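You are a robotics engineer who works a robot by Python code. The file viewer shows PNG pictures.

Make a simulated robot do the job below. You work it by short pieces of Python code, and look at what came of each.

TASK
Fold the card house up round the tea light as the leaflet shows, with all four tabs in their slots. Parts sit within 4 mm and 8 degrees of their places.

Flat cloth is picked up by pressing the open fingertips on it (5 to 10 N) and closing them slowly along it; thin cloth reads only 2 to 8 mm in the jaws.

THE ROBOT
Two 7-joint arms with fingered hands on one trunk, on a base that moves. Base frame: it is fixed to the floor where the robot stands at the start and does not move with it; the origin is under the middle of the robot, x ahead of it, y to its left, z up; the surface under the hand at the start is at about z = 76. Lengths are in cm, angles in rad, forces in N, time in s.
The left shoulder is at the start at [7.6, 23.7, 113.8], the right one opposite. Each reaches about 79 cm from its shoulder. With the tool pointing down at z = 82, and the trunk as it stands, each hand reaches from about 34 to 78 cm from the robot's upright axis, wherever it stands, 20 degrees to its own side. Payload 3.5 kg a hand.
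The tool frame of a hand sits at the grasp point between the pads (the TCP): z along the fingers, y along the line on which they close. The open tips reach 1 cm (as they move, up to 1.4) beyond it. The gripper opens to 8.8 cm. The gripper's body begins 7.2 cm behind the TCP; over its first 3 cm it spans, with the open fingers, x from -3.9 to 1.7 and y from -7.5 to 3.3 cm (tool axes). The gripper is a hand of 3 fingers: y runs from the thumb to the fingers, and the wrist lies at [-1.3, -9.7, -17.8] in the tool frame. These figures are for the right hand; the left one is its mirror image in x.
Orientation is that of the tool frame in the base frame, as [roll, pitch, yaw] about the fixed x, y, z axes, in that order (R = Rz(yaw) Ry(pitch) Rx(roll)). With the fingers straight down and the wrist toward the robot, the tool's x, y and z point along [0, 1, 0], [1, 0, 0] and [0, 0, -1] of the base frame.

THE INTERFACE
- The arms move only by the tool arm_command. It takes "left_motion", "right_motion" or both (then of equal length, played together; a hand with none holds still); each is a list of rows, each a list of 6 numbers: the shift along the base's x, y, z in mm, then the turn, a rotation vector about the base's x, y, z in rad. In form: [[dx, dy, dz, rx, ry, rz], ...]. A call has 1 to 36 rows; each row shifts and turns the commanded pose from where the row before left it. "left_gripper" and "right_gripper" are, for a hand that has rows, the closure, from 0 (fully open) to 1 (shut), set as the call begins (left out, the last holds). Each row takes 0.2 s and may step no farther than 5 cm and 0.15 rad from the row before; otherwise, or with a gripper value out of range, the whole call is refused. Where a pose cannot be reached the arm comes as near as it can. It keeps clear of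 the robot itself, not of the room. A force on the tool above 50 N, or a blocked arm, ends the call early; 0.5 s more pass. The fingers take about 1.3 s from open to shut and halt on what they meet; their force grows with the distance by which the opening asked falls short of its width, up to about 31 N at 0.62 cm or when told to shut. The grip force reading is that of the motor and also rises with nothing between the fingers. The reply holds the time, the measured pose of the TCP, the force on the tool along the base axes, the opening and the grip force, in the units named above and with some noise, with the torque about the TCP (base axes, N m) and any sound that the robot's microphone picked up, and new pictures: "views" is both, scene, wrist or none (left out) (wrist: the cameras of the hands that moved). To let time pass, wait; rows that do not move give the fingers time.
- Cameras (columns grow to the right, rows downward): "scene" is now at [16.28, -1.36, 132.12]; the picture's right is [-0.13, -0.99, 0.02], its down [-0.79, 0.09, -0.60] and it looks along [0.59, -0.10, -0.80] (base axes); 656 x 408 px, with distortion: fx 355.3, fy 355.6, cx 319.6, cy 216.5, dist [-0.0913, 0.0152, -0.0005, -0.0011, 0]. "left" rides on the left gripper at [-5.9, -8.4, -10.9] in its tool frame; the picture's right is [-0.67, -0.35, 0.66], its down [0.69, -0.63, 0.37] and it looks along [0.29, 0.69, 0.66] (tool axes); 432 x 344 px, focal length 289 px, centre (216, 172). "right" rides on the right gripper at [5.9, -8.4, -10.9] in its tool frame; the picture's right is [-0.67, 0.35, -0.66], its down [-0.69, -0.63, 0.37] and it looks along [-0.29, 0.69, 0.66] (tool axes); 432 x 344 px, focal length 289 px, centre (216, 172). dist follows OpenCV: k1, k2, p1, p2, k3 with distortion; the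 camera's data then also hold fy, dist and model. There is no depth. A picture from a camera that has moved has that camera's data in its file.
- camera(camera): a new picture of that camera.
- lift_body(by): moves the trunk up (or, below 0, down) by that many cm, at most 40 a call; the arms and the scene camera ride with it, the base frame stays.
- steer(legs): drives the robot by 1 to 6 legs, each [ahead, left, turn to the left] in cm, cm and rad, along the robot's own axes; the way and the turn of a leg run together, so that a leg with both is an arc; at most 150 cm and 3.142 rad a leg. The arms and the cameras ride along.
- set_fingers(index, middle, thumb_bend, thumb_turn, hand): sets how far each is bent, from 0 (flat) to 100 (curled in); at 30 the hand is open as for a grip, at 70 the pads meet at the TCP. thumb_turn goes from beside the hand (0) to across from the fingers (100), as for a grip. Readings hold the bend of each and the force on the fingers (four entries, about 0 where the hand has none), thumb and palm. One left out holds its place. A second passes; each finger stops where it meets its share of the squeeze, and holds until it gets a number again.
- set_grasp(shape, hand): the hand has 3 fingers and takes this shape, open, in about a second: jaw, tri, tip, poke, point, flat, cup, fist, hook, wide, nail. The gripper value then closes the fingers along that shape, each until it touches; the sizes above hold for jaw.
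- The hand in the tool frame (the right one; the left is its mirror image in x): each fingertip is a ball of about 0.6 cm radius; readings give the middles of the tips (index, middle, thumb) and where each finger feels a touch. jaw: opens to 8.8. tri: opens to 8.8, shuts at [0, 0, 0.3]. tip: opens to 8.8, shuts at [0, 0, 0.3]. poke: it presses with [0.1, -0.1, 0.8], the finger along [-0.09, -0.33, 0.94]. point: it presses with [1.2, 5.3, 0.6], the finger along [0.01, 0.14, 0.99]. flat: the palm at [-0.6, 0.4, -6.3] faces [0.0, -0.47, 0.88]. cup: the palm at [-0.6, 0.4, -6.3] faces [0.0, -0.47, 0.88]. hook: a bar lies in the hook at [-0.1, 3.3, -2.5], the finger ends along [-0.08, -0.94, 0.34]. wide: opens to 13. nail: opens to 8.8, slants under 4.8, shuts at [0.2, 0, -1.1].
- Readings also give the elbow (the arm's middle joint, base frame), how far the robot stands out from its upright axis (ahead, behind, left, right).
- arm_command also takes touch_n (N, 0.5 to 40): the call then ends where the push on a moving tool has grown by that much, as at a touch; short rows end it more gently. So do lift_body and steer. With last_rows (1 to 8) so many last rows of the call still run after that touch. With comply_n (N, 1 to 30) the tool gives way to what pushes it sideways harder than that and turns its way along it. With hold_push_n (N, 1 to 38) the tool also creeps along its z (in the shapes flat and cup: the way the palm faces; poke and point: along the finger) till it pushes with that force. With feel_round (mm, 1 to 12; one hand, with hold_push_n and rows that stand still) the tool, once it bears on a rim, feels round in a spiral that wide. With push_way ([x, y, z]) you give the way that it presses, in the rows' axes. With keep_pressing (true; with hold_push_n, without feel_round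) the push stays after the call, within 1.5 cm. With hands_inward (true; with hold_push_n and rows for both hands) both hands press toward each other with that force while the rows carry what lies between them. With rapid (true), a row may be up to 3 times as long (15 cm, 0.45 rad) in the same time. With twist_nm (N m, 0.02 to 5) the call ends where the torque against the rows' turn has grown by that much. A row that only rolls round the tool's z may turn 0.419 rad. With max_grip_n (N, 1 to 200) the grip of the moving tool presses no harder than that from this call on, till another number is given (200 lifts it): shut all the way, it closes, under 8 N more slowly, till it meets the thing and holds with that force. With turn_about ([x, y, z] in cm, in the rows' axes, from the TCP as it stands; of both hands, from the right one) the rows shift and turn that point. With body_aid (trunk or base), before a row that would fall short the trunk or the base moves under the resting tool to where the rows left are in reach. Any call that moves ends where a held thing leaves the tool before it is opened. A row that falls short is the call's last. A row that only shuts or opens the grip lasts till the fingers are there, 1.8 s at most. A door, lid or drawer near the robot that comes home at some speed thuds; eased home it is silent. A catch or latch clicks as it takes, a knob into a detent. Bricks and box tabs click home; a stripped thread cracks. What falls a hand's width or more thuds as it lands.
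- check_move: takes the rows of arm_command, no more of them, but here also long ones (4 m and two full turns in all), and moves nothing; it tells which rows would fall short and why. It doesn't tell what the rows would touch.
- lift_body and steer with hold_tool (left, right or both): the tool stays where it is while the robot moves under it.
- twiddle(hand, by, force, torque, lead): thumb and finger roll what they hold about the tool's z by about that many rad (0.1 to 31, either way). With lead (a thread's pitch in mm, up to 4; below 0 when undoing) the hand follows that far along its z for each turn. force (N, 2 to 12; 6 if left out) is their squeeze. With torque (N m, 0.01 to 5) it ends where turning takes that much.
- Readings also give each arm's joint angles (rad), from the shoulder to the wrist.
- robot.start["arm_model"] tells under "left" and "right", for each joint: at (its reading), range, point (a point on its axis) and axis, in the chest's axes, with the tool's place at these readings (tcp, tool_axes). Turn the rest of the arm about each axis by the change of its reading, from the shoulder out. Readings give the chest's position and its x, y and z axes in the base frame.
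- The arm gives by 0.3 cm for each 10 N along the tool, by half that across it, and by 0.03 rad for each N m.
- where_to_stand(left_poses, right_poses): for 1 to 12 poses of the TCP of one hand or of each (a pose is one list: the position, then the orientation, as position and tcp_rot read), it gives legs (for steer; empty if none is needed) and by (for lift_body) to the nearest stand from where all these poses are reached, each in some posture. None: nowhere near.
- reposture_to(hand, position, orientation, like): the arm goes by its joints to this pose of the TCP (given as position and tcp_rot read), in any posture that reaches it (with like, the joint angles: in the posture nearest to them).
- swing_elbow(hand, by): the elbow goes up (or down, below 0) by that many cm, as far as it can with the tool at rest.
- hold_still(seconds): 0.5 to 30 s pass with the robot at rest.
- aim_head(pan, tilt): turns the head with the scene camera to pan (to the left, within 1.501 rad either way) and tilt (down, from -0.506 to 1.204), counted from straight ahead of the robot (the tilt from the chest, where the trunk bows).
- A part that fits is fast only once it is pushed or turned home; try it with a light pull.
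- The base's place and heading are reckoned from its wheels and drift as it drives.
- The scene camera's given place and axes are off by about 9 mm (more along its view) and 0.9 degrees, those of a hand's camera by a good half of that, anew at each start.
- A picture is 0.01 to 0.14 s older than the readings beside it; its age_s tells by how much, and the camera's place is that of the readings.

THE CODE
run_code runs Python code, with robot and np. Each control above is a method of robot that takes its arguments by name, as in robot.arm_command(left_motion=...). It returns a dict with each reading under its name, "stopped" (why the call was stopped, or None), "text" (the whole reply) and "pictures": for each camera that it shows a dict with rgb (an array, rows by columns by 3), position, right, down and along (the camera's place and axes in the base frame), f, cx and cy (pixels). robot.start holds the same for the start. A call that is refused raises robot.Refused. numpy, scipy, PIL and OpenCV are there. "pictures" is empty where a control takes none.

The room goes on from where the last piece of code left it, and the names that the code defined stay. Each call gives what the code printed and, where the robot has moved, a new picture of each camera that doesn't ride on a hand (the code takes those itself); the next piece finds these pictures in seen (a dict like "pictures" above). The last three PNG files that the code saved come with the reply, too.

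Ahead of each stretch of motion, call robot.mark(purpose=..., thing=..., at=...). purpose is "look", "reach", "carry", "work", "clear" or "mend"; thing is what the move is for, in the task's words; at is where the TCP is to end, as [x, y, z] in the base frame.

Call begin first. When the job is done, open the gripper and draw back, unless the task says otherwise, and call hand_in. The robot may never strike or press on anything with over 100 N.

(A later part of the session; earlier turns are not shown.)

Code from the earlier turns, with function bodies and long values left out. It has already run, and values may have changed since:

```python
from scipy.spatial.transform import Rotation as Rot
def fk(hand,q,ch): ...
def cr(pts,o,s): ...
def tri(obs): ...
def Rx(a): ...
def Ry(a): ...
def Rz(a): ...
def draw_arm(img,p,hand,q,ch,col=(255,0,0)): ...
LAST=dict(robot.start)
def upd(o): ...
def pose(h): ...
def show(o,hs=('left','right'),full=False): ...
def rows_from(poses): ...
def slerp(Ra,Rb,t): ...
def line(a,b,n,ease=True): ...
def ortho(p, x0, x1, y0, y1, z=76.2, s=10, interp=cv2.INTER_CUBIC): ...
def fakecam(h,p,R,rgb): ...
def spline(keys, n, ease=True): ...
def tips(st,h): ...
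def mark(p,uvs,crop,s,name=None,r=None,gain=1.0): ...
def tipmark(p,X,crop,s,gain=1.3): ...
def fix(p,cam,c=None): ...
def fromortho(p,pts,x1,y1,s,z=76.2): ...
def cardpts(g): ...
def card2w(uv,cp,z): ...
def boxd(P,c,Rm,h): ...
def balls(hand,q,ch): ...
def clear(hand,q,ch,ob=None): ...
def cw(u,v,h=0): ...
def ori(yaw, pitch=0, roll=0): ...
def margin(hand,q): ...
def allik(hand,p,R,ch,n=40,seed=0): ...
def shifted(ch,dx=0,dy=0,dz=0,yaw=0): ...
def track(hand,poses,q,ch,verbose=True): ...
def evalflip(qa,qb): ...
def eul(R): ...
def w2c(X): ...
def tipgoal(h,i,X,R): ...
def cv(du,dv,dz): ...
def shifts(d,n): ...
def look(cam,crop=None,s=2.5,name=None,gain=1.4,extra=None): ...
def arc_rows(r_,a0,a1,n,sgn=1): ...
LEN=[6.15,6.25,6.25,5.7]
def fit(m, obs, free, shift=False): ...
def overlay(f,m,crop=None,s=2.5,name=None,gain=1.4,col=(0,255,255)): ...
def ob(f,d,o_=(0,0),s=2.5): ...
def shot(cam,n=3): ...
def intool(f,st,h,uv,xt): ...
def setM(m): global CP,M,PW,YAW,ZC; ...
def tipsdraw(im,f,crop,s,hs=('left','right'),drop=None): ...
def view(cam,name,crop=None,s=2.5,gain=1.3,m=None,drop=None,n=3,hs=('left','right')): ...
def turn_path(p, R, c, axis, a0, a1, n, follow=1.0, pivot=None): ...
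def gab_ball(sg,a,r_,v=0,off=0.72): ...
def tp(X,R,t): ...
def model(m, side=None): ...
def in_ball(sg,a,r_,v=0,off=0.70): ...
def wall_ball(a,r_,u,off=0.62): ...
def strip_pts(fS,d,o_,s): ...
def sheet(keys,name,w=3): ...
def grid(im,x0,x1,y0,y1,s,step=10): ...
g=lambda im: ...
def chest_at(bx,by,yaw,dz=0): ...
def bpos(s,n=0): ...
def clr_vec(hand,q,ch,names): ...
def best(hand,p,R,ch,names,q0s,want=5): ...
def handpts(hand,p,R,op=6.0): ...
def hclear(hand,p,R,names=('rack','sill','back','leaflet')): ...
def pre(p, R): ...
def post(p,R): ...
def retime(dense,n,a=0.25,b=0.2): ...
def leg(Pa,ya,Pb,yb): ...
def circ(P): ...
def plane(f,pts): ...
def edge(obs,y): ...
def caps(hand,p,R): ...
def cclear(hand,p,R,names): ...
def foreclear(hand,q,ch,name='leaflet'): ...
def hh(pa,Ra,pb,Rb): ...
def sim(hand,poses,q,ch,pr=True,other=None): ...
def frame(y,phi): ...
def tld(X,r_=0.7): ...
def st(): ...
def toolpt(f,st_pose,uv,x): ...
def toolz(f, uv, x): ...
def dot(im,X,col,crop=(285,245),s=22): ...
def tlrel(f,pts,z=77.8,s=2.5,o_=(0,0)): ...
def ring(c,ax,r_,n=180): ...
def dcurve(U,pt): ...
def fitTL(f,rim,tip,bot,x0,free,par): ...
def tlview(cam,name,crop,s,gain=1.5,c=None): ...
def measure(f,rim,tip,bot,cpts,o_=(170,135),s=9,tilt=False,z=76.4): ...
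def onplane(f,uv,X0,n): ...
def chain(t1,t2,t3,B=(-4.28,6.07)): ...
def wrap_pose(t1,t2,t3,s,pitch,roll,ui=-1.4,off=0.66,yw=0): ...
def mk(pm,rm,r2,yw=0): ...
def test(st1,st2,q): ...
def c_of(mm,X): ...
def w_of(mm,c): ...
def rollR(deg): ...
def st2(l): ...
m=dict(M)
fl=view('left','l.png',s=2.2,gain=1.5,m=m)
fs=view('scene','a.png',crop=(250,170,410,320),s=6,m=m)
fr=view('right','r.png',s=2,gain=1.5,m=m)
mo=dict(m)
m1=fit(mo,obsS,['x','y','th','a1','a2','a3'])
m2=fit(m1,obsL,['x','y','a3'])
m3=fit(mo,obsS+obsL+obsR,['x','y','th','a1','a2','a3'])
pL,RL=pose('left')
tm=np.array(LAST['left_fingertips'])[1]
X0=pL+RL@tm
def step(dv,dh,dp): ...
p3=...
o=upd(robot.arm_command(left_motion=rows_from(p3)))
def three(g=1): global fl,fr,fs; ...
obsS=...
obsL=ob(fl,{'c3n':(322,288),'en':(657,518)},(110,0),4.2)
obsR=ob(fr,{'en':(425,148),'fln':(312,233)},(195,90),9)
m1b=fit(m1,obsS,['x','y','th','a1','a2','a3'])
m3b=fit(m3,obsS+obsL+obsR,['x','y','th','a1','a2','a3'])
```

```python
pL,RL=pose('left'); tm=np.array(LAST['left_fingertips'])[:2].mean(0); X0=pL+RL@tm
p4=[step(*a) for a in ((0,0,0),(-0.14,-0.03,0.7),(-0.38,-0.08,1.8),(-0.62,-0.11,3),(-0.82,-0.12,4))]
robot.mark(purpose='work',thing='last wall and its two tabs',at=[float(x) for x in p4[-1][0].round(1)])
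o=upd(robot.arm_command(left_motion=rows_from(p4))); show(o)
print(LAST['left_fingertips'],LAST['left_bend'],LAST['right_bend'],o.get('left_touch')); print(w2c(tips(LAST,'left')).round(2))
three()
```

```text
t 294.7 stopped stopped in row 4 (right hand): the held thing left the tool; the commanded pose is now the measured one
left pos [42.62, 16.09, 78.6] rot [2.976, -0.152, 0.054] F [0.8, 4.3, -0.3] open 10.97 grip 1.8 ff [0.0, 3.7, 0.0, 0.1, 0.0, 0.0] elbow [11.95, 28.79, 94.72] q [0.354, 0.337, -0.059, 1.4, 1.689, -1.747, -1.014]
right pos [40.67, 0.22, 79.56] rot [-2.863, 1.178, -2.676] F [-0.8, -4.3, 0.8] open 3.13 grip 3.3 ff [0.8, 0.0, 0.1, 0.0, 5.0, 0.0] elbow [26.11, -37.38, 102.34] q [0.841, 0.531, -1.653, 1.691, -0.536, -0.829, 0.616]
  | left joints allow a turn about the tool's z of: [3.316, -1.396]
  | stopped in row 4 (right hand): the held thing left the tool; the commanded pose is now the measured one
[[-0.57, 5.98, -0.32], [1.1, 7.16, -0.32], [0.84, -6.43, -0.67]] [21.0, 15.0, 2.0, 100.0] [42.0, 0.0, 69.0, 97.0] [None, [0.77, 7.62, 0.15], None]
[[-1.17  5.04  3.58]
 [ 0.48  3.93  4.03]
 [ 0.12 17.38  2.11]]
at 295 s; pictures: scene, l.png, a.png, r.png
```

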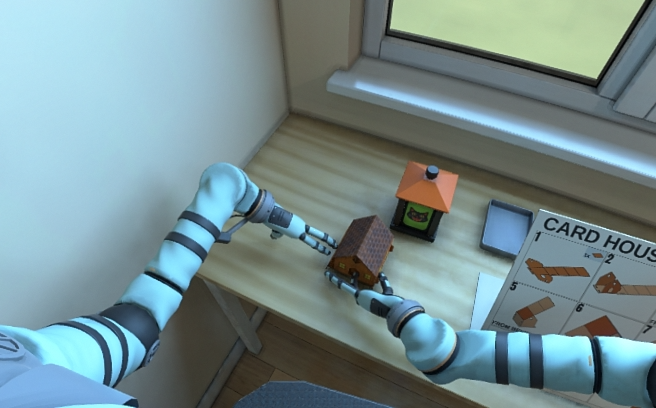

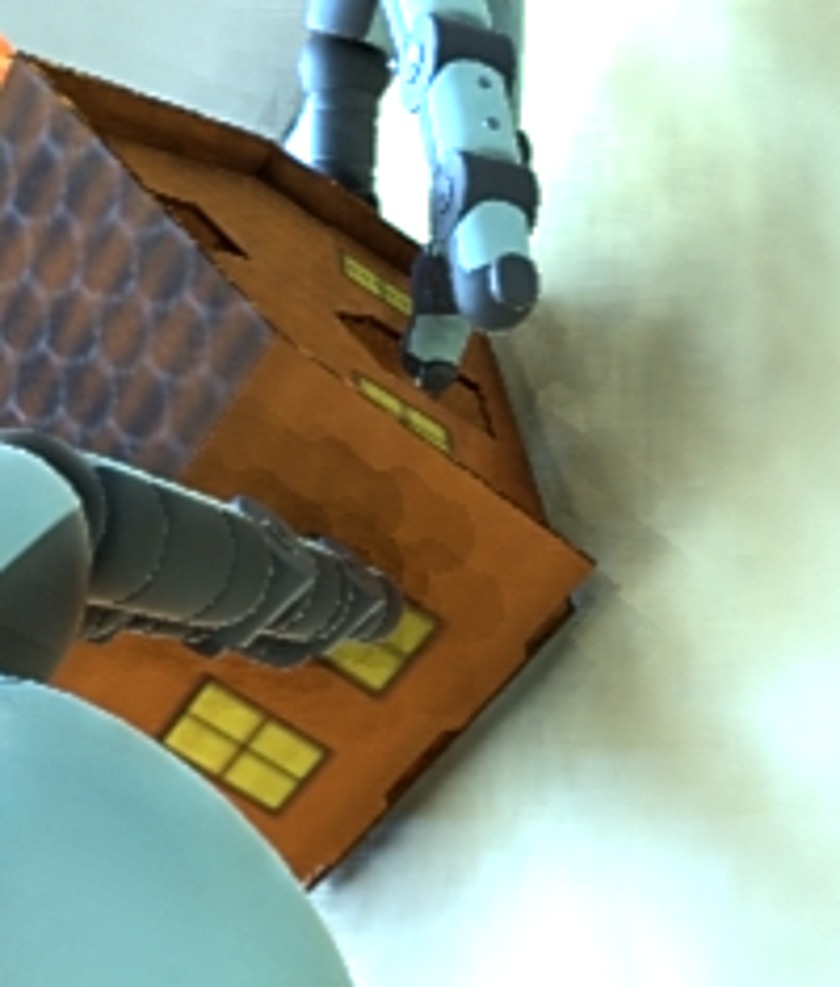

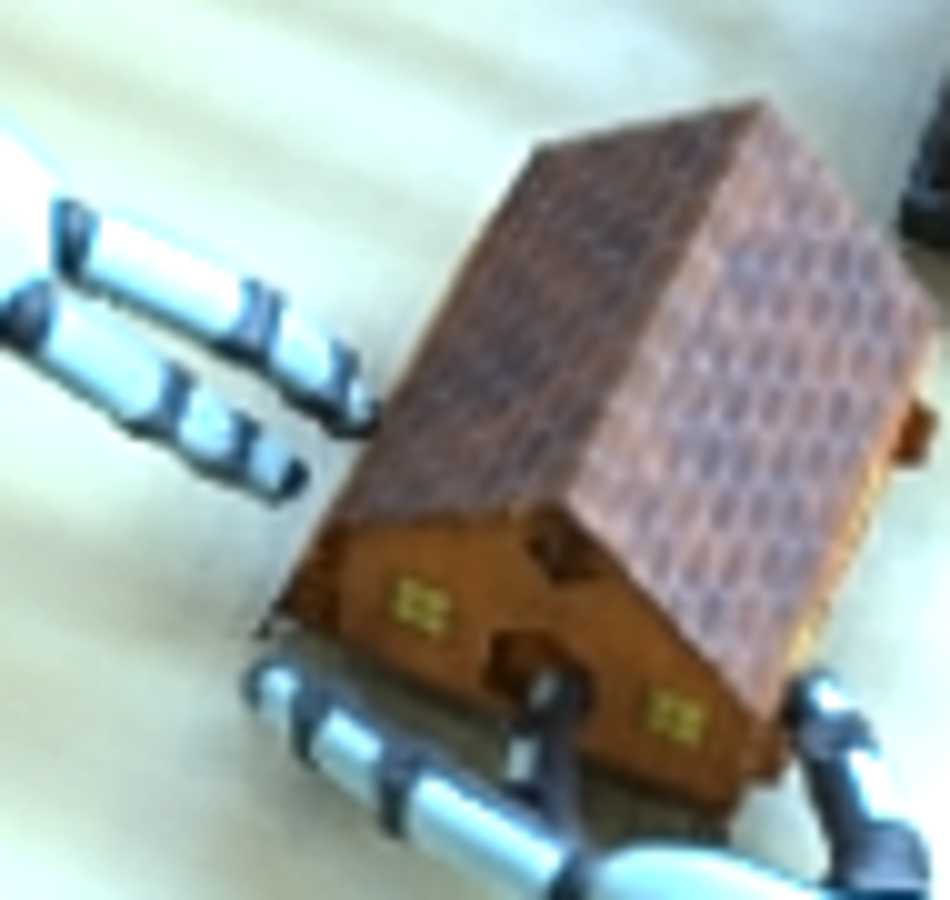

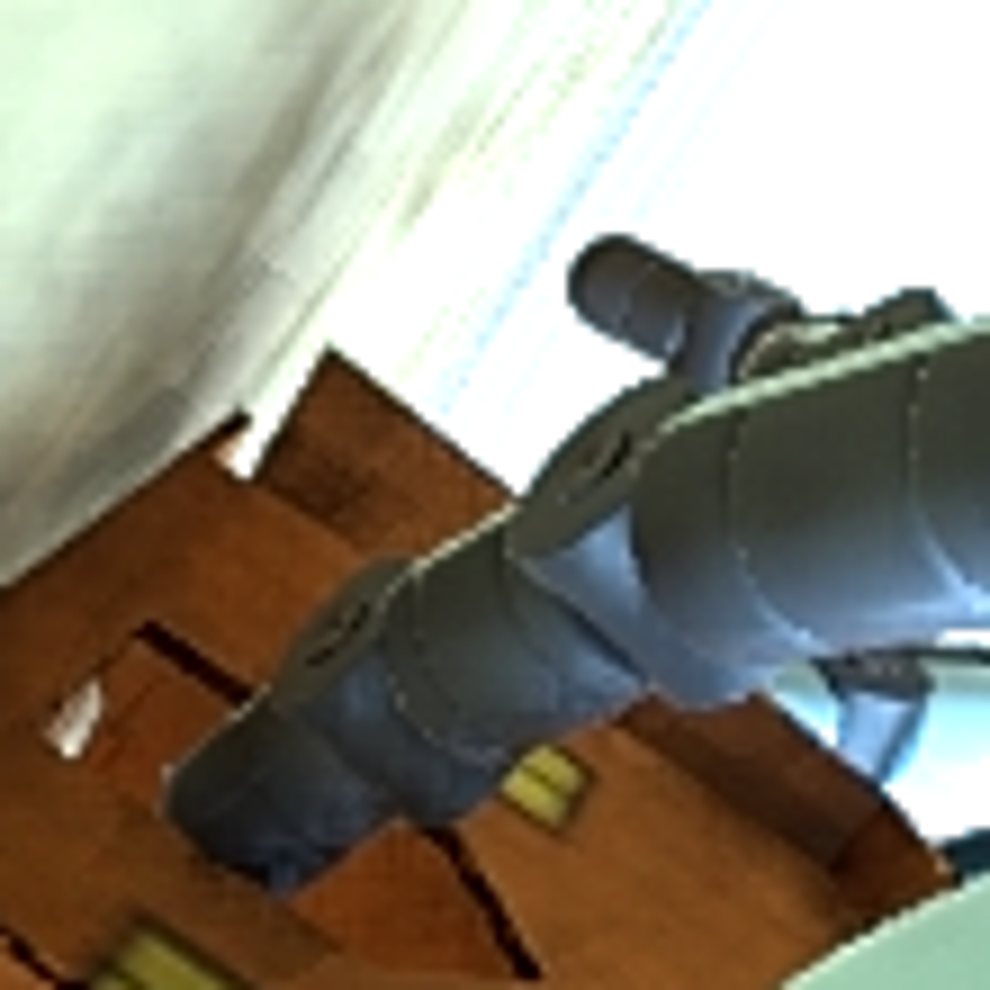

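```python
print(o['text'])
print(w2c(tips(LAST,'right')).round(2))
fl=shot('left'); fs=shot('scene'); fr=shot('right')
mark(fl,[],(90,0,310,235),4.2,'l.png',gain=2.2); mark(fs,[],(300,205,405,300),10,'a.png',gain=1.7); mark(fr,[],(110,100,340,340),4.4,'r.png',gain=1.9)
```

```text
t: 294.7
left_position: [42.62, 16.09, 78.6]
left_tcp_rot: [2.976, -0.152, 0.054]
left_wrist_force: [0.8, 4.3, -0.3]
left_torque: [-0.04, -0.03, 0.1]
left_opening: 10.97
left_grasp_force: 1.8
left_shape: fingers
left_bend: [21.0, 15.0, 2.0, 100.0]
left_finger forces: [0.0, 3.7, 0.0, 0.1, 0.0, 0.0]
left_fingertips: [[-0.57, 5.98, -0.32], [1.1, 7.16, -0.32], [0.84, -6.43, -0.67]]
left_touch: [-, [0.77, 7.62, 0.15], -]
left_joint angles: [0.354, 0.337, -0.059, 1.4, 1.689, -1.747, -1.014]
left_elbow: [11.95, 28.79, 94.72]
right_position: [40.67, 0.22, 79.56]
right_tcp_rot: [-2.863, 1.178, -2.676]
right_wrist_force: [-0.8, -4.3, 0.8]
right_torque: [-0.04, -0.01, -0.03]
right_opening: 3.13
right_grasp_force: 3.3
right_shape: fingers
right_bend: [42.0, 0.0, 69.0, 97.0]
right_finger forces: [0.8, 0.0, 0.1, 0.0, 5.0, 0.0]
right_fingertips: [[0.81, 3.61, 0.27], [-0.91, 8.93, -1.65], [0.58, -1.1, 0.26]]
right_touch: [[0.8, 3.07, 0.41], -, [0.51, -0.55, 0.5]]
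right_joint angles: [0.841, 0.531, -1.653, 1.691, -0.536, -0.829, 0.616]
right_elbow: [26.11, -37.38, 102.34]
left joints allow a turn about the tool's z of: [3.316, -1.396]
trunk travel left (down, up): [-29.2, 16.2]
robot x, y, heading: [-1.01, -5.25, 0.057]
stands out: [49.5, 24.4, 39.2, 40.5]
chest position: [-1.78, -4.89, 121.7]
chest axes: [[0.9956, 0.0576, -0.0733], [-0.0578, 0.9983, -0.0005], [0.0731, 0.0047, 0.9973]]
head pan, tilt: [0.302, 0.85]
stopped in row 4 (right hand): the held thing left the tool; the commanded pose is now the measured one
[[-3.61 -1.48  2.11]
 [-5.74  3.76  3.85]
 [-2.68 -6.05  2.82]]
at 295 s; pictures: l.png, a.png, r.png
```

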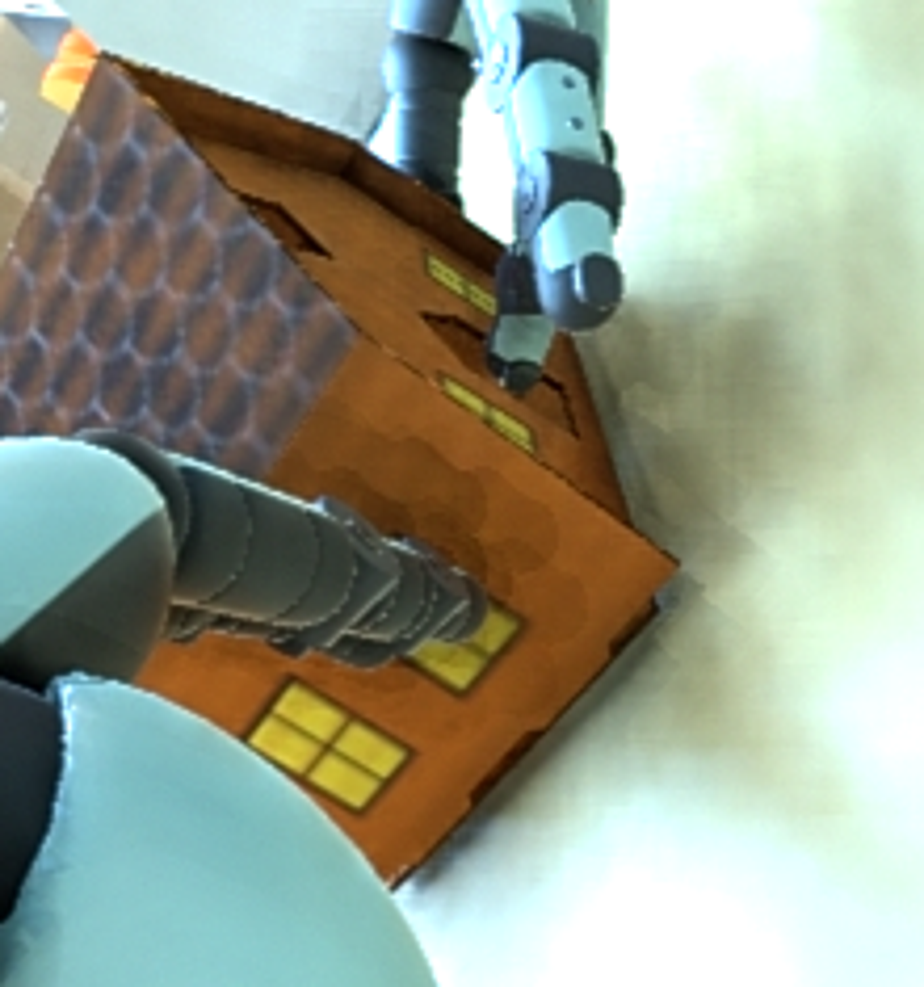

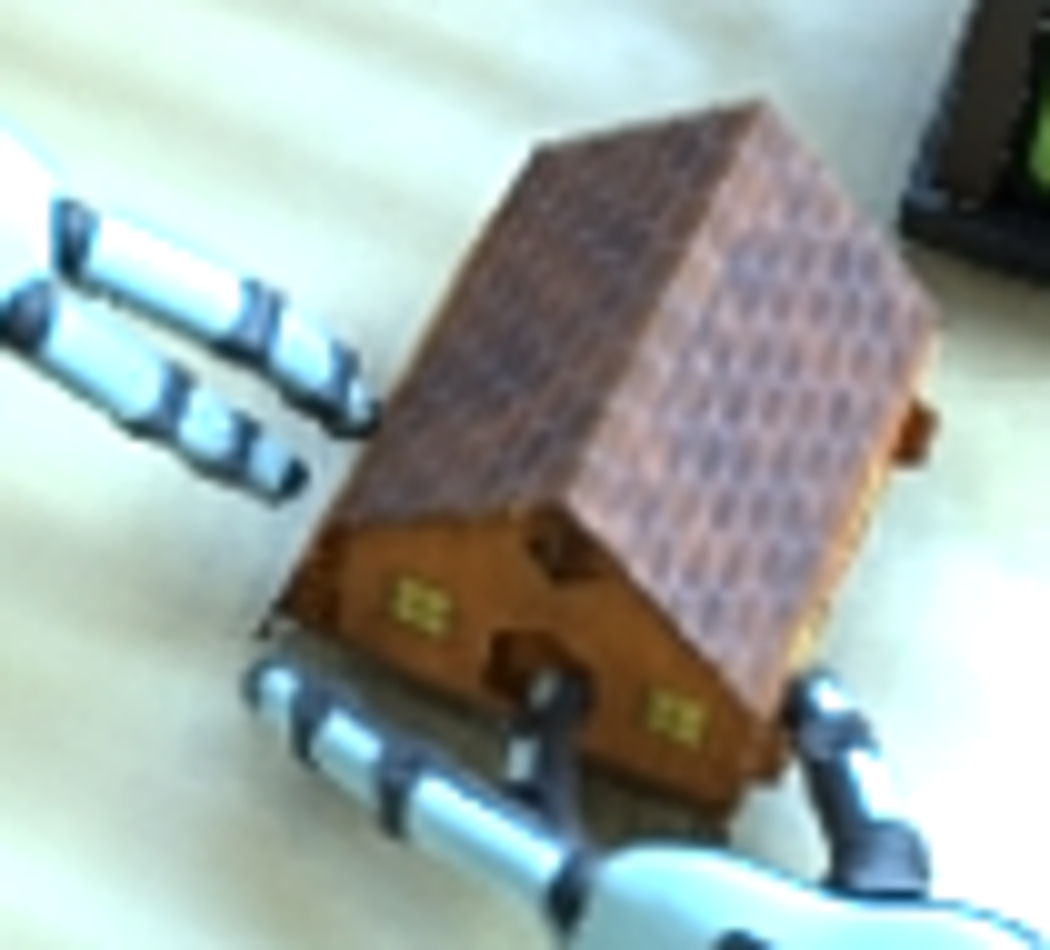

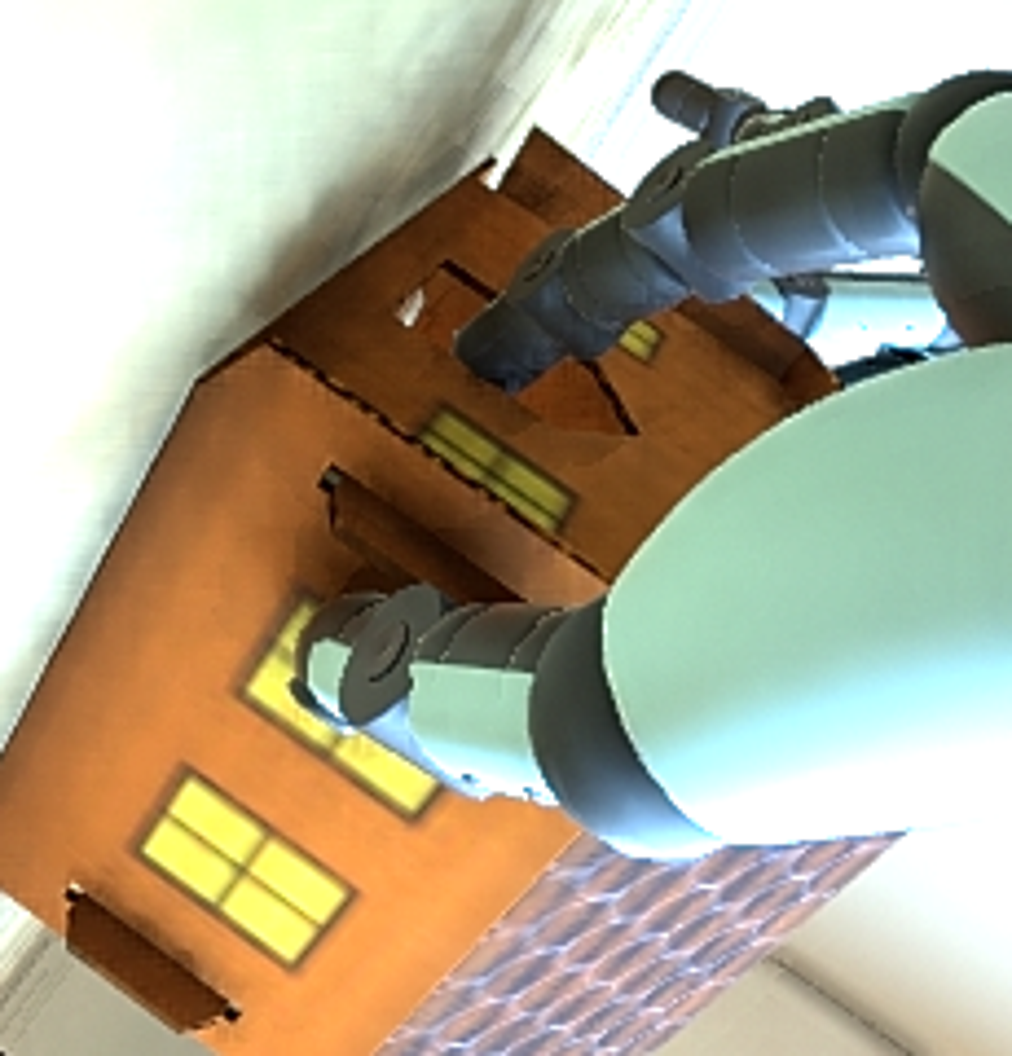

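```python
obsS=ob(fs,{'c2f':(762,98),'c2n':(562,497),'c3f':(538,148),'c3n':(328,522),'c1f':(940,322),'c1n':(757,728),'hnL':(340,640)},(300,205),10)
obsL=ob(fl,{'c2n':(100,52),'c3n':(358,332),'en':(680,566)},(90,0),4.2)
obsR=ob(fr,{'en':(328,345),'fln':(248,412)},(195,90),9)
m1c=fit(m1b,obsS,['x','y','th','a1','a2'])
m3c=fit(m3b,obsS+obsL+obsR,['x','y','th','a1','a2','a3'])
P_=model(m3c); print(round(m3c['a0']-90+m3c['a1']+m3c['a2']+m3c['a3'],1),c_of(m3c,P_['en']).round(2),c_of(m3c,P_['c3n']).round(2))
print(c_of(m3c,tips(LAST,'left')).round(2),c_of(m3c,tips(LAST,'right')).round(2))
fl=shot('left',8); fr=shot('right',8)
mark(fl,[],(175,125,260,215),11,'l.png',gain=2.6); mark(fr,[],(195,120,245,185),15,'r.png',gain=1.5)
```

```text
{'x': 44.03, 'y': 3.5, 'th': -7.82, 'a1': 41.32, 'a2': 92.89} res [ 0.6  0.3 -0.3  0.3 -0.   0.1 -0.3  0.2 -0.1 -0.3 -0.6 -1.1  0.8  0.6]
{'x': 44.09, 'y': 3.64, 'th': -7.71, 'a1': 41.01, 'a2': 94.69, 'a3': 28.58} res [ 0.1 -0.1 -0.8 -0.1 -0.1  0.3 -0.2  0.3 -0.8 -0.8 -1.2 -1.5  0.2  0.2  1.1 -0.5  1.7  0.7 -1.3 -0.7  0.9  1.1 -3.5 -1.6]
164.8 [-4.85  5.75  0.66] [-4.85  4.21  6.29]
[[-2.78  6.26  3.58]
 [-0.97  5.42  4.03]
 [-3.46 18.65  2.11]] [[-4.15 -0.56  2.11]
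 [-7.08  4.26  3.85]
 [-2.51 -4.93  2.82]]
at 295 s; pictures: l.png, r.png
```

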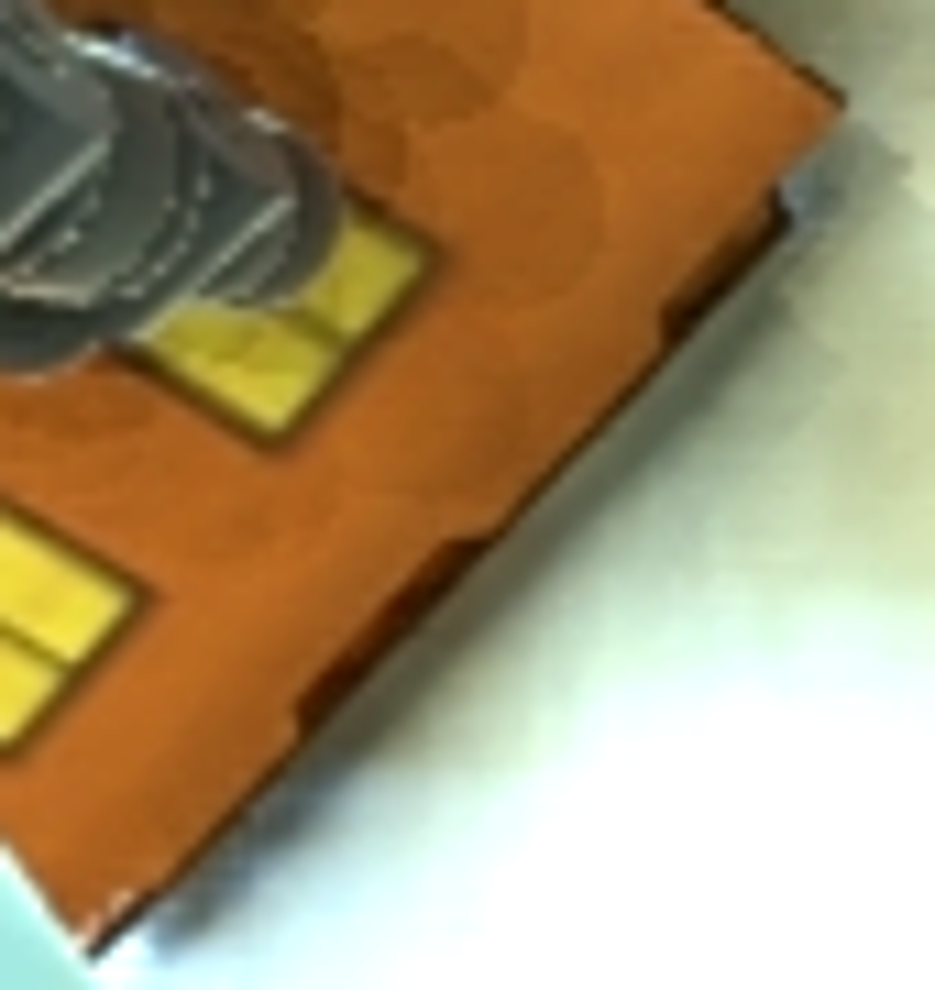

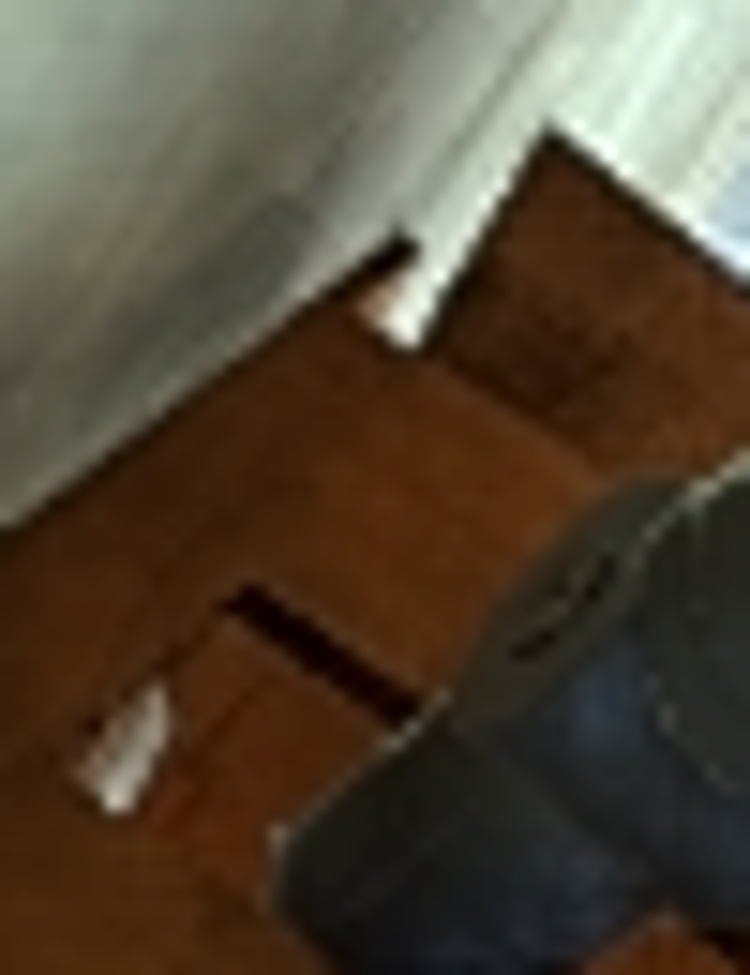

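```python
obsL=ob(fl,{'c2n':(100,52),'c3n':(358,332),'en':(680,566)},(90,0),4.2)+ob(fl,{'fln':(790,215)},(175,125),11)
obsR=ob(fr,{'en':(550,125),'fln':(415,245)},(195,120),15)+ob(fr,{'sn':(196,385),'hnR':(268,342)},(110,100),4.4)[:1]
mt=dict(m3c); mt.update(a1=45,a2=90.5,rx=0.0,ry=0.0)
m4=fit(mt,obsS+obsL+obsR,['x','y','z','th','rx','ry','a3'])
m5=fit(m4,obsS+obsL+obsR,['x','y','z','th','rx','ry','a1','a2','a3'])
def c_of(mm,X): return (np.array(X)-[mm['x'],mm['y'],mm['z']])@(Rz(mm['th'])@Rx(mm.get('rx',0))@Ry(mm.get('ry',0)))
for mm in (m4,m5):
    P_=model(mm); print(round(mm['a0']-90+mm['a1']+mm['a2']+mm['a3'],1),c_of(mm,P_['en']).round(2),c_of(mm,P_['c3n']).round(2),'flap z',P_['fln'][2].round(2),P_['flf'][2].round(2),'hinge z',P_['hnR'][2].round(2),P_['hfR'][2].round(2))
    print(c_of(mm,tips(LAST,'left')).round(2).tolist(),c_of(mm,tips(LAST,'right')).round(2).tolist())
overlay(fr,m4,(110,100,340,340),4.4,'r.png',gain=1.9); overlay(fl,m4,(90,0,310,235),4.2,'l.png',gain=2.2)
```

```text
{'x': 44.49, 'y': 3.68, 'z': 76.3, 'th': -3.99, 'rx': 3.1, 'ry': -1.16, 'a3': 29.47} res [-0.3 -0.7  2.1  0.9 -1.8 -0.7  1.   0.9 -0.2 -2.9  2.6 -2.3  1.3 -0.5  5.3  3.5  2.4 -0.4 -1.5 -0.6 -1.7 -2.1  0.7  1.2 -1.2  1.   4.  -1. ]
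{'x': 44.54, 'y': 3.76, 'z': 76.23, 'th': -3.79, 'rx': 2.62, 'ry': -1.28, 'a1': 42.38, 'a2': 94.21, 'a3': 26.42} res [-0.  -1.2  2.5  0.6 -1.1 -0.6  1.8  1.2 -0.9 -3.3  2.  -2.6  1.  -0.5  3.7  2.5  2.3 -1.3 -2.1 -0.9 -0.3 -0.5  0.9  1.8 -2.4  0.1  3.6 -1.3]
165.5 [-4.85  6.02  0.36] [-4.85  4.54  6.01] flap z 76.52 76.69 hinge z 75.99 76.15
[[-2.7, 6.54, 3.21], [-0.94, 5.61, 3.67], [-2.62, 18.85, 1.07]] [[-4.53, -0.25, 2.14], [-7.12, 4.84, 3.66], [-3.17, -4.67, 3.07]]
163.5 [-4.85  5.92  0.53] [-4.85  4.25  6.13] flap z 76.4 76.57 hinge z 75.95 76.12
[[-2.71, 6.44, 3.34], [-0.95, 5.5, 3.79], [-2.59, 18.76, 1.31]] [[-4.57, -0.34, 2.22], [-7.13, 4.76, 3.78], [-3.22, -4.77, 3.11]]
at 295 s; pictures: r.png, l.png
```

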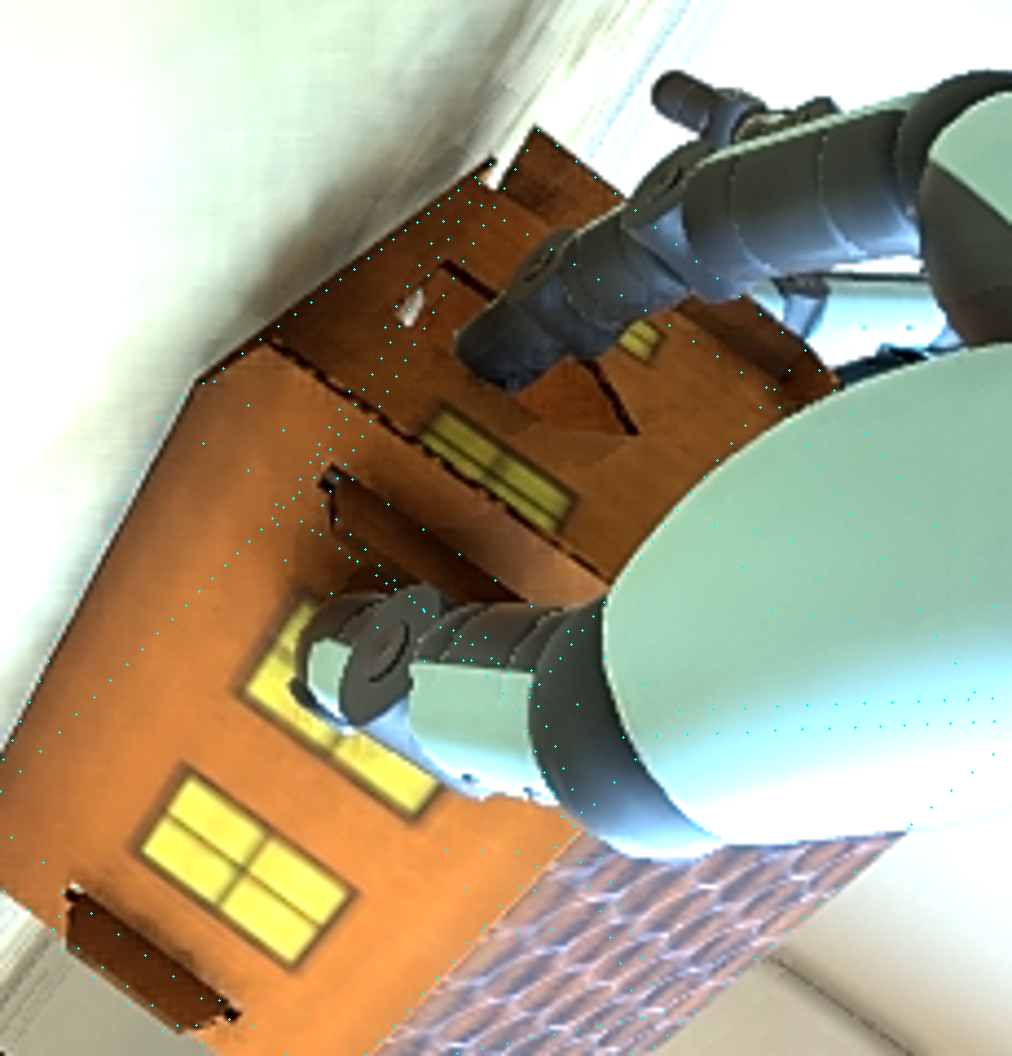

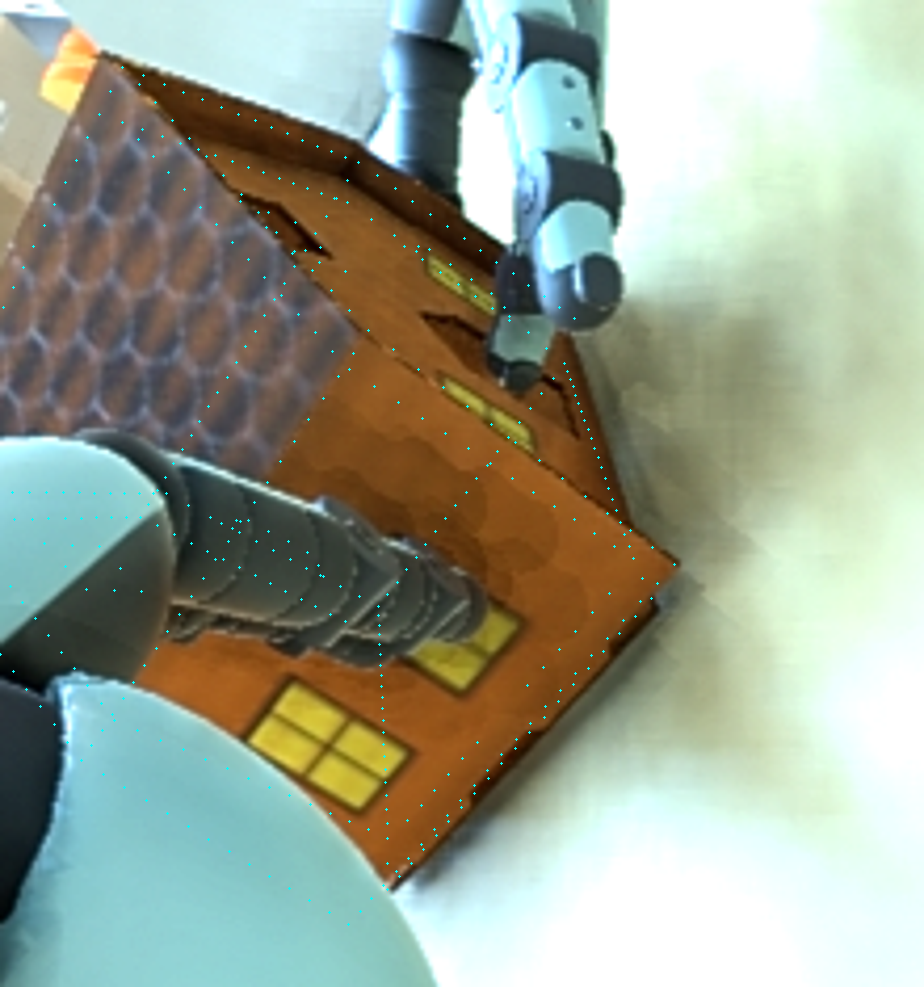

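```python
robot.mark(purpose='mend',thing='last wall and its two tabs',at=[float(x) for x in LAST['left_position']])
o=upd(robot.set_grasp(shape='point',hand='left')); show(o)
print(LAST['left_fingertips'],LAST['left_bend'],LAST['right_bend'],o.get('left_touch'),LAST['right_fingertips'],o.get('right_touch')); print(w2c(tips(LAST,'left')).round(2),w2c(tips(LAST,'right')).round(2))
def three(g=1.0):
    global fl,fs,fr
    fl=shot('left',4); fs=shot('scene',4); fr=shot('right',4)
    mark(fl,[],(90,0,310,235),4.2,'l.png',gain=2.0*g); mark(fs,[],(300,205,405,300),10,'a.png',gain=1.7*g); mark(fr,[],(110,100,340,340),4.4,'r.png',gain=1.8*g)
three()
```

```text
t 296.3 stopped None
left pos [42.63, 16.17, 78.47] rot [2.976, -0.153, 0.05] F [-0.6, 0.4, 0.2] open 0.0 grip 0.1 ff [0.3, 0.1, 0.0, 0.0, 0.0, 0.0] elbow [12.02, 28.8, 95.15] q [0.356, 0.335, -0.063, 1.398, 1.688, -1.747, -1.014]
right pos [40.65, 0.23, 79.81] rot [-2.869, 1.183, -2.679] F [-0.7, -0.8, 0.7] open 2.44 grip 1.0 ff [0.5, 0.0, 0.0, 0.0, 0.6, 0.1] elbow [26.07, -36.96, 102.73] q [0.843, 0.529, -1.651, 1.689, -0.536, -0.826, 0.616]
[[-1.04, 5.04, 0.16], [0.8, -0.69, -4.37], [-1.62, 2.82, -2.27]] [28.0, 96.0, 100.0, 59.0] [46.0, 0.0, 72.0, 97.0] [[-1.46, 5.6, 0.44], None, None] [[0.87, 3.19, 0.35], [-0.91, 8.93, -1.65], [0.61, -0.64, 0.26]] [[0.76, 2.97, 0.84], None, [0.52, -0.12, 0.31]]
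[[-1.57  5.96  2.76]
 [-0.46 12.39  6.52]
 [-2.52  8.53  4.68]] [[-3.5  -1.87  2.33]
 [-5.78  3.76  4.12]
 [-2.79 -5.59  3.  ]]
at 297 s; pictures: scene, l.png, a.png, r.png
```

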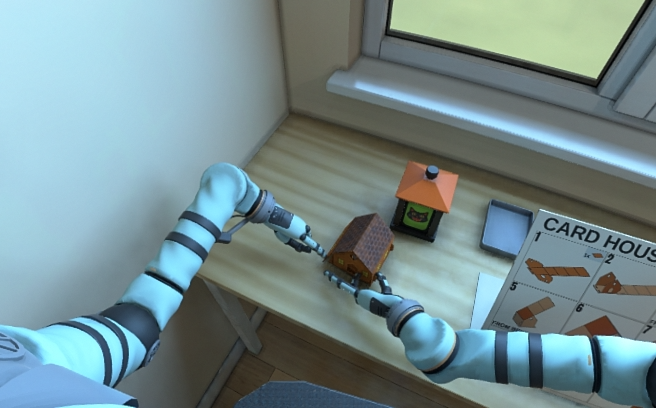

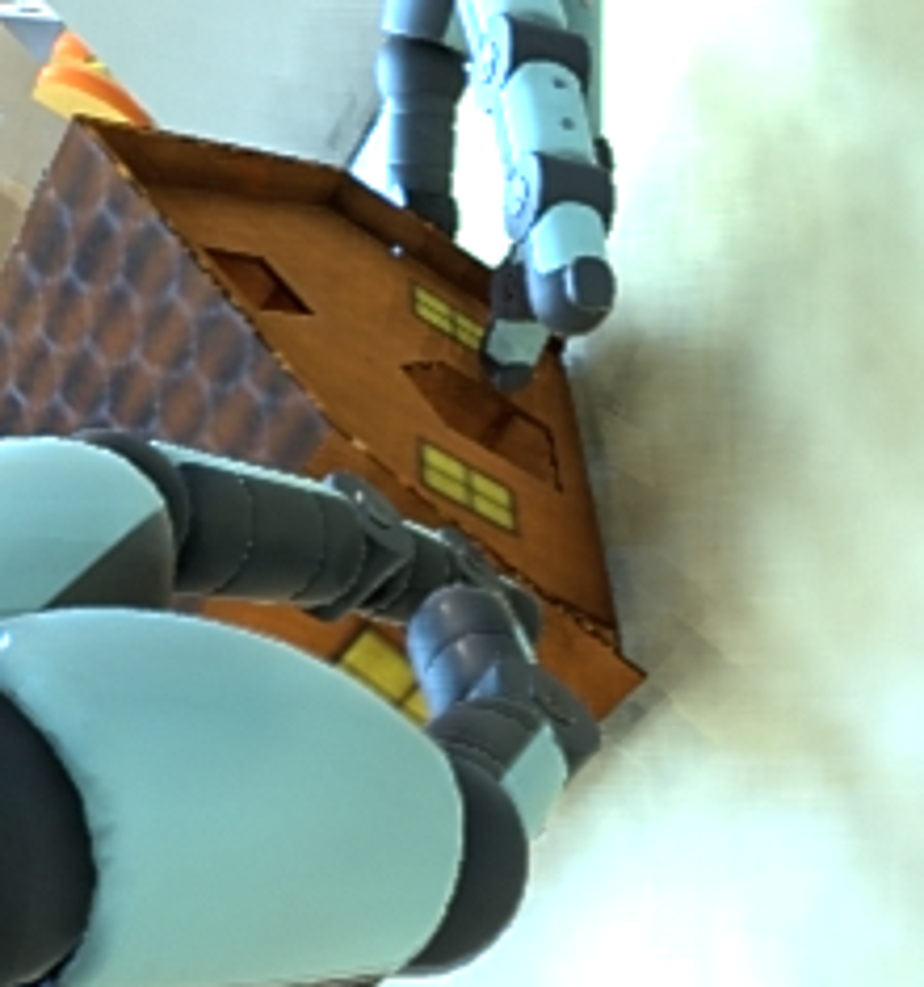

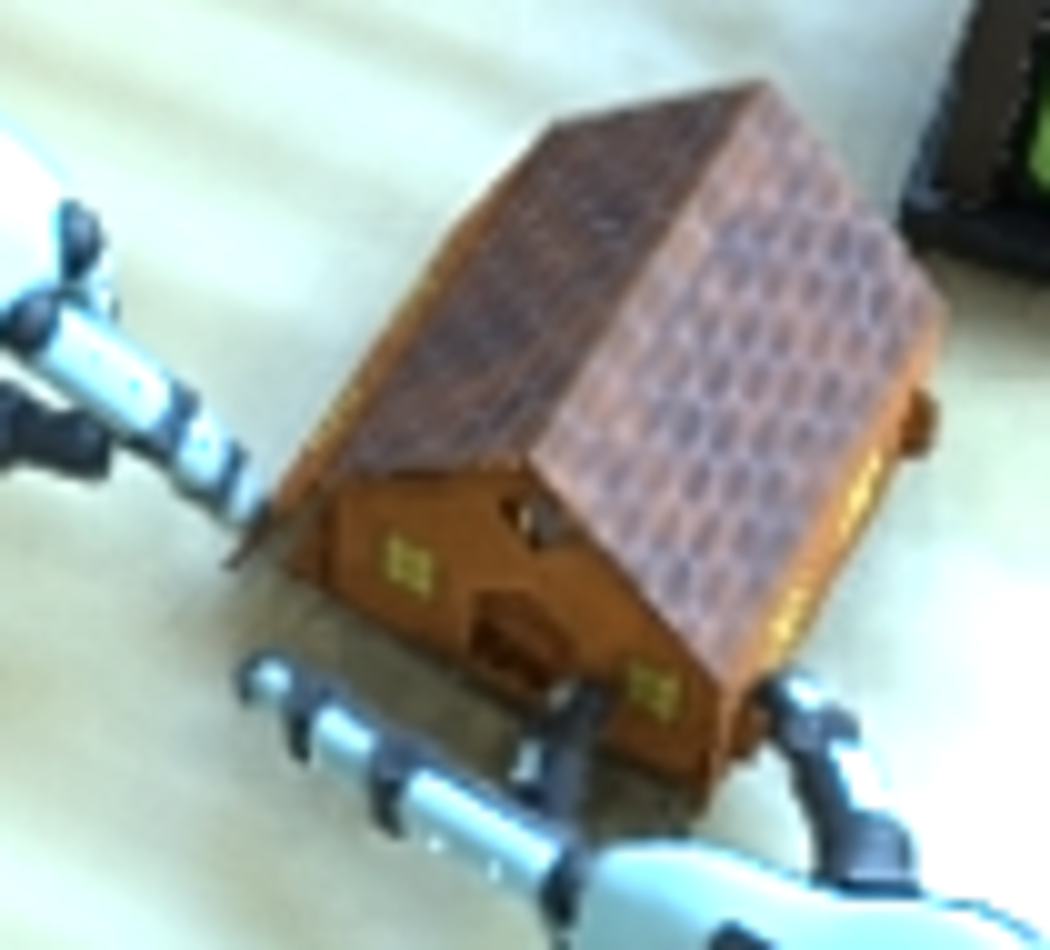

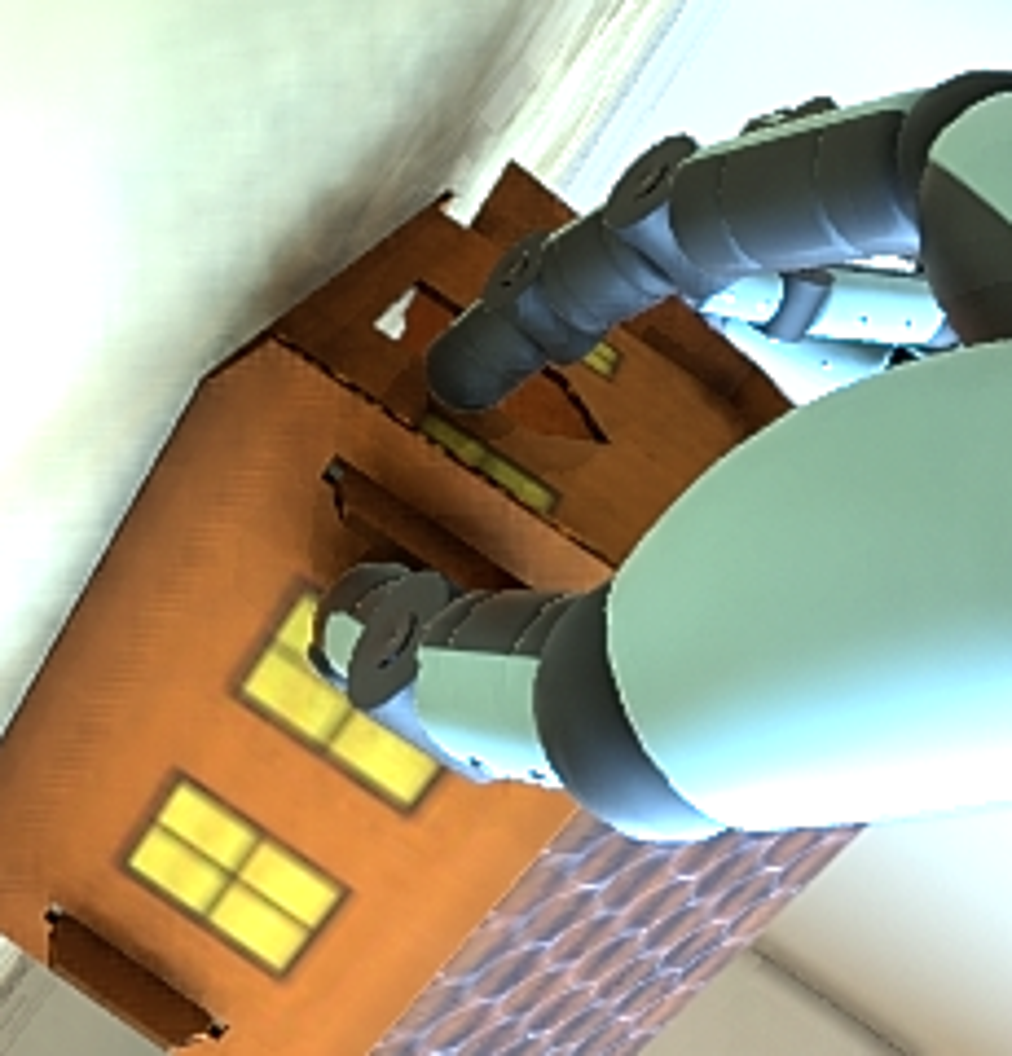

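```python
print(o['text'])
obsS=ob(fs,{'c2f':(765,80),'c2n':(530,460),'c3f':(553,122),'c3n':(335,487),'ef':(450,237),'en':(228,570),'c1f':(945,305),'c1n':(722,683),'hnL':(325,588),'fln':(288,575)},(300,205),10)
obsL=ob(fl,{'c2n':(78,117),'c3n':(332,430),'en':(648,677),'c1n':(338,167)},(90,0),4.2)
obsR=ob(fr,{'en':(513,160),'fln':(452,197),'sn':(200,380)},(110,100),4.4)
mt=dict(m3c); mt.update(rx=0.,ry=0.,th=-15,a1=44,a2=91,a3=22,z=76.22)
mS=fit(mt,obsS,['x','y','th','a1','a2','a3'])
mLc=fit(mS,obsL,['x','y','z','th'])
mRc=fit(mS,obsR,['x','y','z'])
for nm,mm in (('S',mS),('L',mLc),('R',mRc)):
    P_=model(mm); print(nm,round(mm['a0']-90+mm['a1']+mm['a2']+mm['a3'],1),c_of(mm,P_['en']).round(2),c_of(mm,P_['c3n']).round(2))
    print(c_of(mm,tips(LAST,'left')).round(2).tolist(),c_of(mm,tips(LAST,'right')).round(2).tolist())
view('right','r.png',crop=(100,90,340,344),s=4,gain=1.8,m=mRc); view('left','l.png',crop=(90,0,310,235),s=4.2,gain=2.0,m=mLc); view('scene','a.png',crop=(290,195,415,310),s=8,gain=1.6,m=mS)
```

```text
t: 296.3
left_position: [42.63, 16.17, 78.47]
left_tcp_rot: [2.976, -0.153, 0.05]
left_wrist_force: [-0.6, 0.4, 0.2]
left_torque: [0.0, 0.01, -0.02]
left_opening: 0.0
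left_grasp_force: 0.1
left_shape: point
left_bend: [28.0, 96.0, 100.0, 59.0]
left_finger forces: [0.3, 0.1, 0.0, 0.0, 0.0, 0.0]
left_fingertips: [[-1.04, 5.04, 0.16], [0.8, -0.69, -4.37], [-1.62, 2.82, -2.27]]
left_touch: [[-1.46, 5.6, 0.44], -, -]
left_joint angles: [0.356, 0.335, -0.063, 1.398, 1.688, -1.747, -1.014]
left_elbow: [12.02, 28.8, 95.15]
right_position: [40.65, 0.23, 79.81]
right_tcp_rot: [-2.869, 1.183, -2.679]
right_wrist_force: [-0.7, -0.8, 0.7]
right_torque: [-0.04, -0.01, 0.02]
right_opening: 2.44
right_grasp_force: 1.0
right_shape: fingers
right_bend: [46.0, 0.0, 72.0, 97.0]
right_finger forces: [0.5, 0.0, 0.0, 0.0, 0.6, 0.1]
right_fingertips: [[0.87, 3.19, 0.35], [-0.91, 8.93, -1.65], [0.61, -0.64, 0.26]]
right_touch: [[0.76, 2.97, 0.84], -, [0.52, -0.12, 0.31]]
right_joint angles: [0.843, 0.529, -1.651, 1.689, -0.536, -0.826, 0.616]
right_elbow: [26.07, -36.96, 102.73]
trunk travel left (down, up): [-29.2, 16.2]
robot x, y, heading: [-1.01, -5.25, 0.057]
stands out: [49.6, 24.4, 39.1, 40.4]
chest position: [-1.75, -4.91, 121.7]
chest axes: [[0.9956, 0.0576, -0.0735], [-0.0578, 0.9983, -0.0004], [0.0734, 0.0046, 0.9973]]
head pan, tilt: [0.302, 0.85]
{'x': 44.76, 'y': 3.82, 'th': -11.28, 'a1': 42.76, 'a2': 95.51, 'a3': 18.69} res [ 0.4 -0.5  0.1 -0.4  0.5  0.8 -1.2 -0.1  0.3 -0.3 -0.2  0.2 -0.6 -0.4  0.1  0.1  1.4  0.9 -0.8 -0.4]
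{'x': 44.93, 'y': 4.17, 'z': 76.33, 'th': -11.74} res [-1.6 -0.4  1.7 -0.8 -1.4  0.3  1.6  1.2]
{'x': 43.59, 'y': 1.58, 'z': 76.29} res [-0.  -0.6 -1.9 -1.7  1.   1.2]
S 157.5 [-4.85  6.39  0.6 ] [-4.85  4.15  5.98]
[[-4.38, 6.57, 2.76], [-4.7, 13.09, 6.52], [-5.87, 8.87, 4.68]] [[-4.54, -1.5, 2.33], [-8.0, 3.49, 4.12], [-3.03, -4.97, 3.0]]
L 157.5 [-4.85  6.39  0.6 ] [-4.85  4.15  5.98]
[[-4.52, 6.16, 2.64], [-4.9, 12.67, 6.41], [-6.03, 8.44, 4.56]] [[-4.62, -1.91, 2.22], [-8.12, 3.05, 4.01], [-3.08, -5.37, 2.88]]
R 157.5 [-4.85  6.39  0.6 ] [-4.85  4.15  5.98]
[[-3.67, 9.0, 2.68], [-3.99, 15.52, 6.45], [-5.16, 11.29, 4.6]] [[-3.83, 0.93, 2.26], [-7.29, 5.92, 4.05], [-2.33, -2.54, 2.92]]
at 297 s; pictures: r.png, l.png, a.png
```

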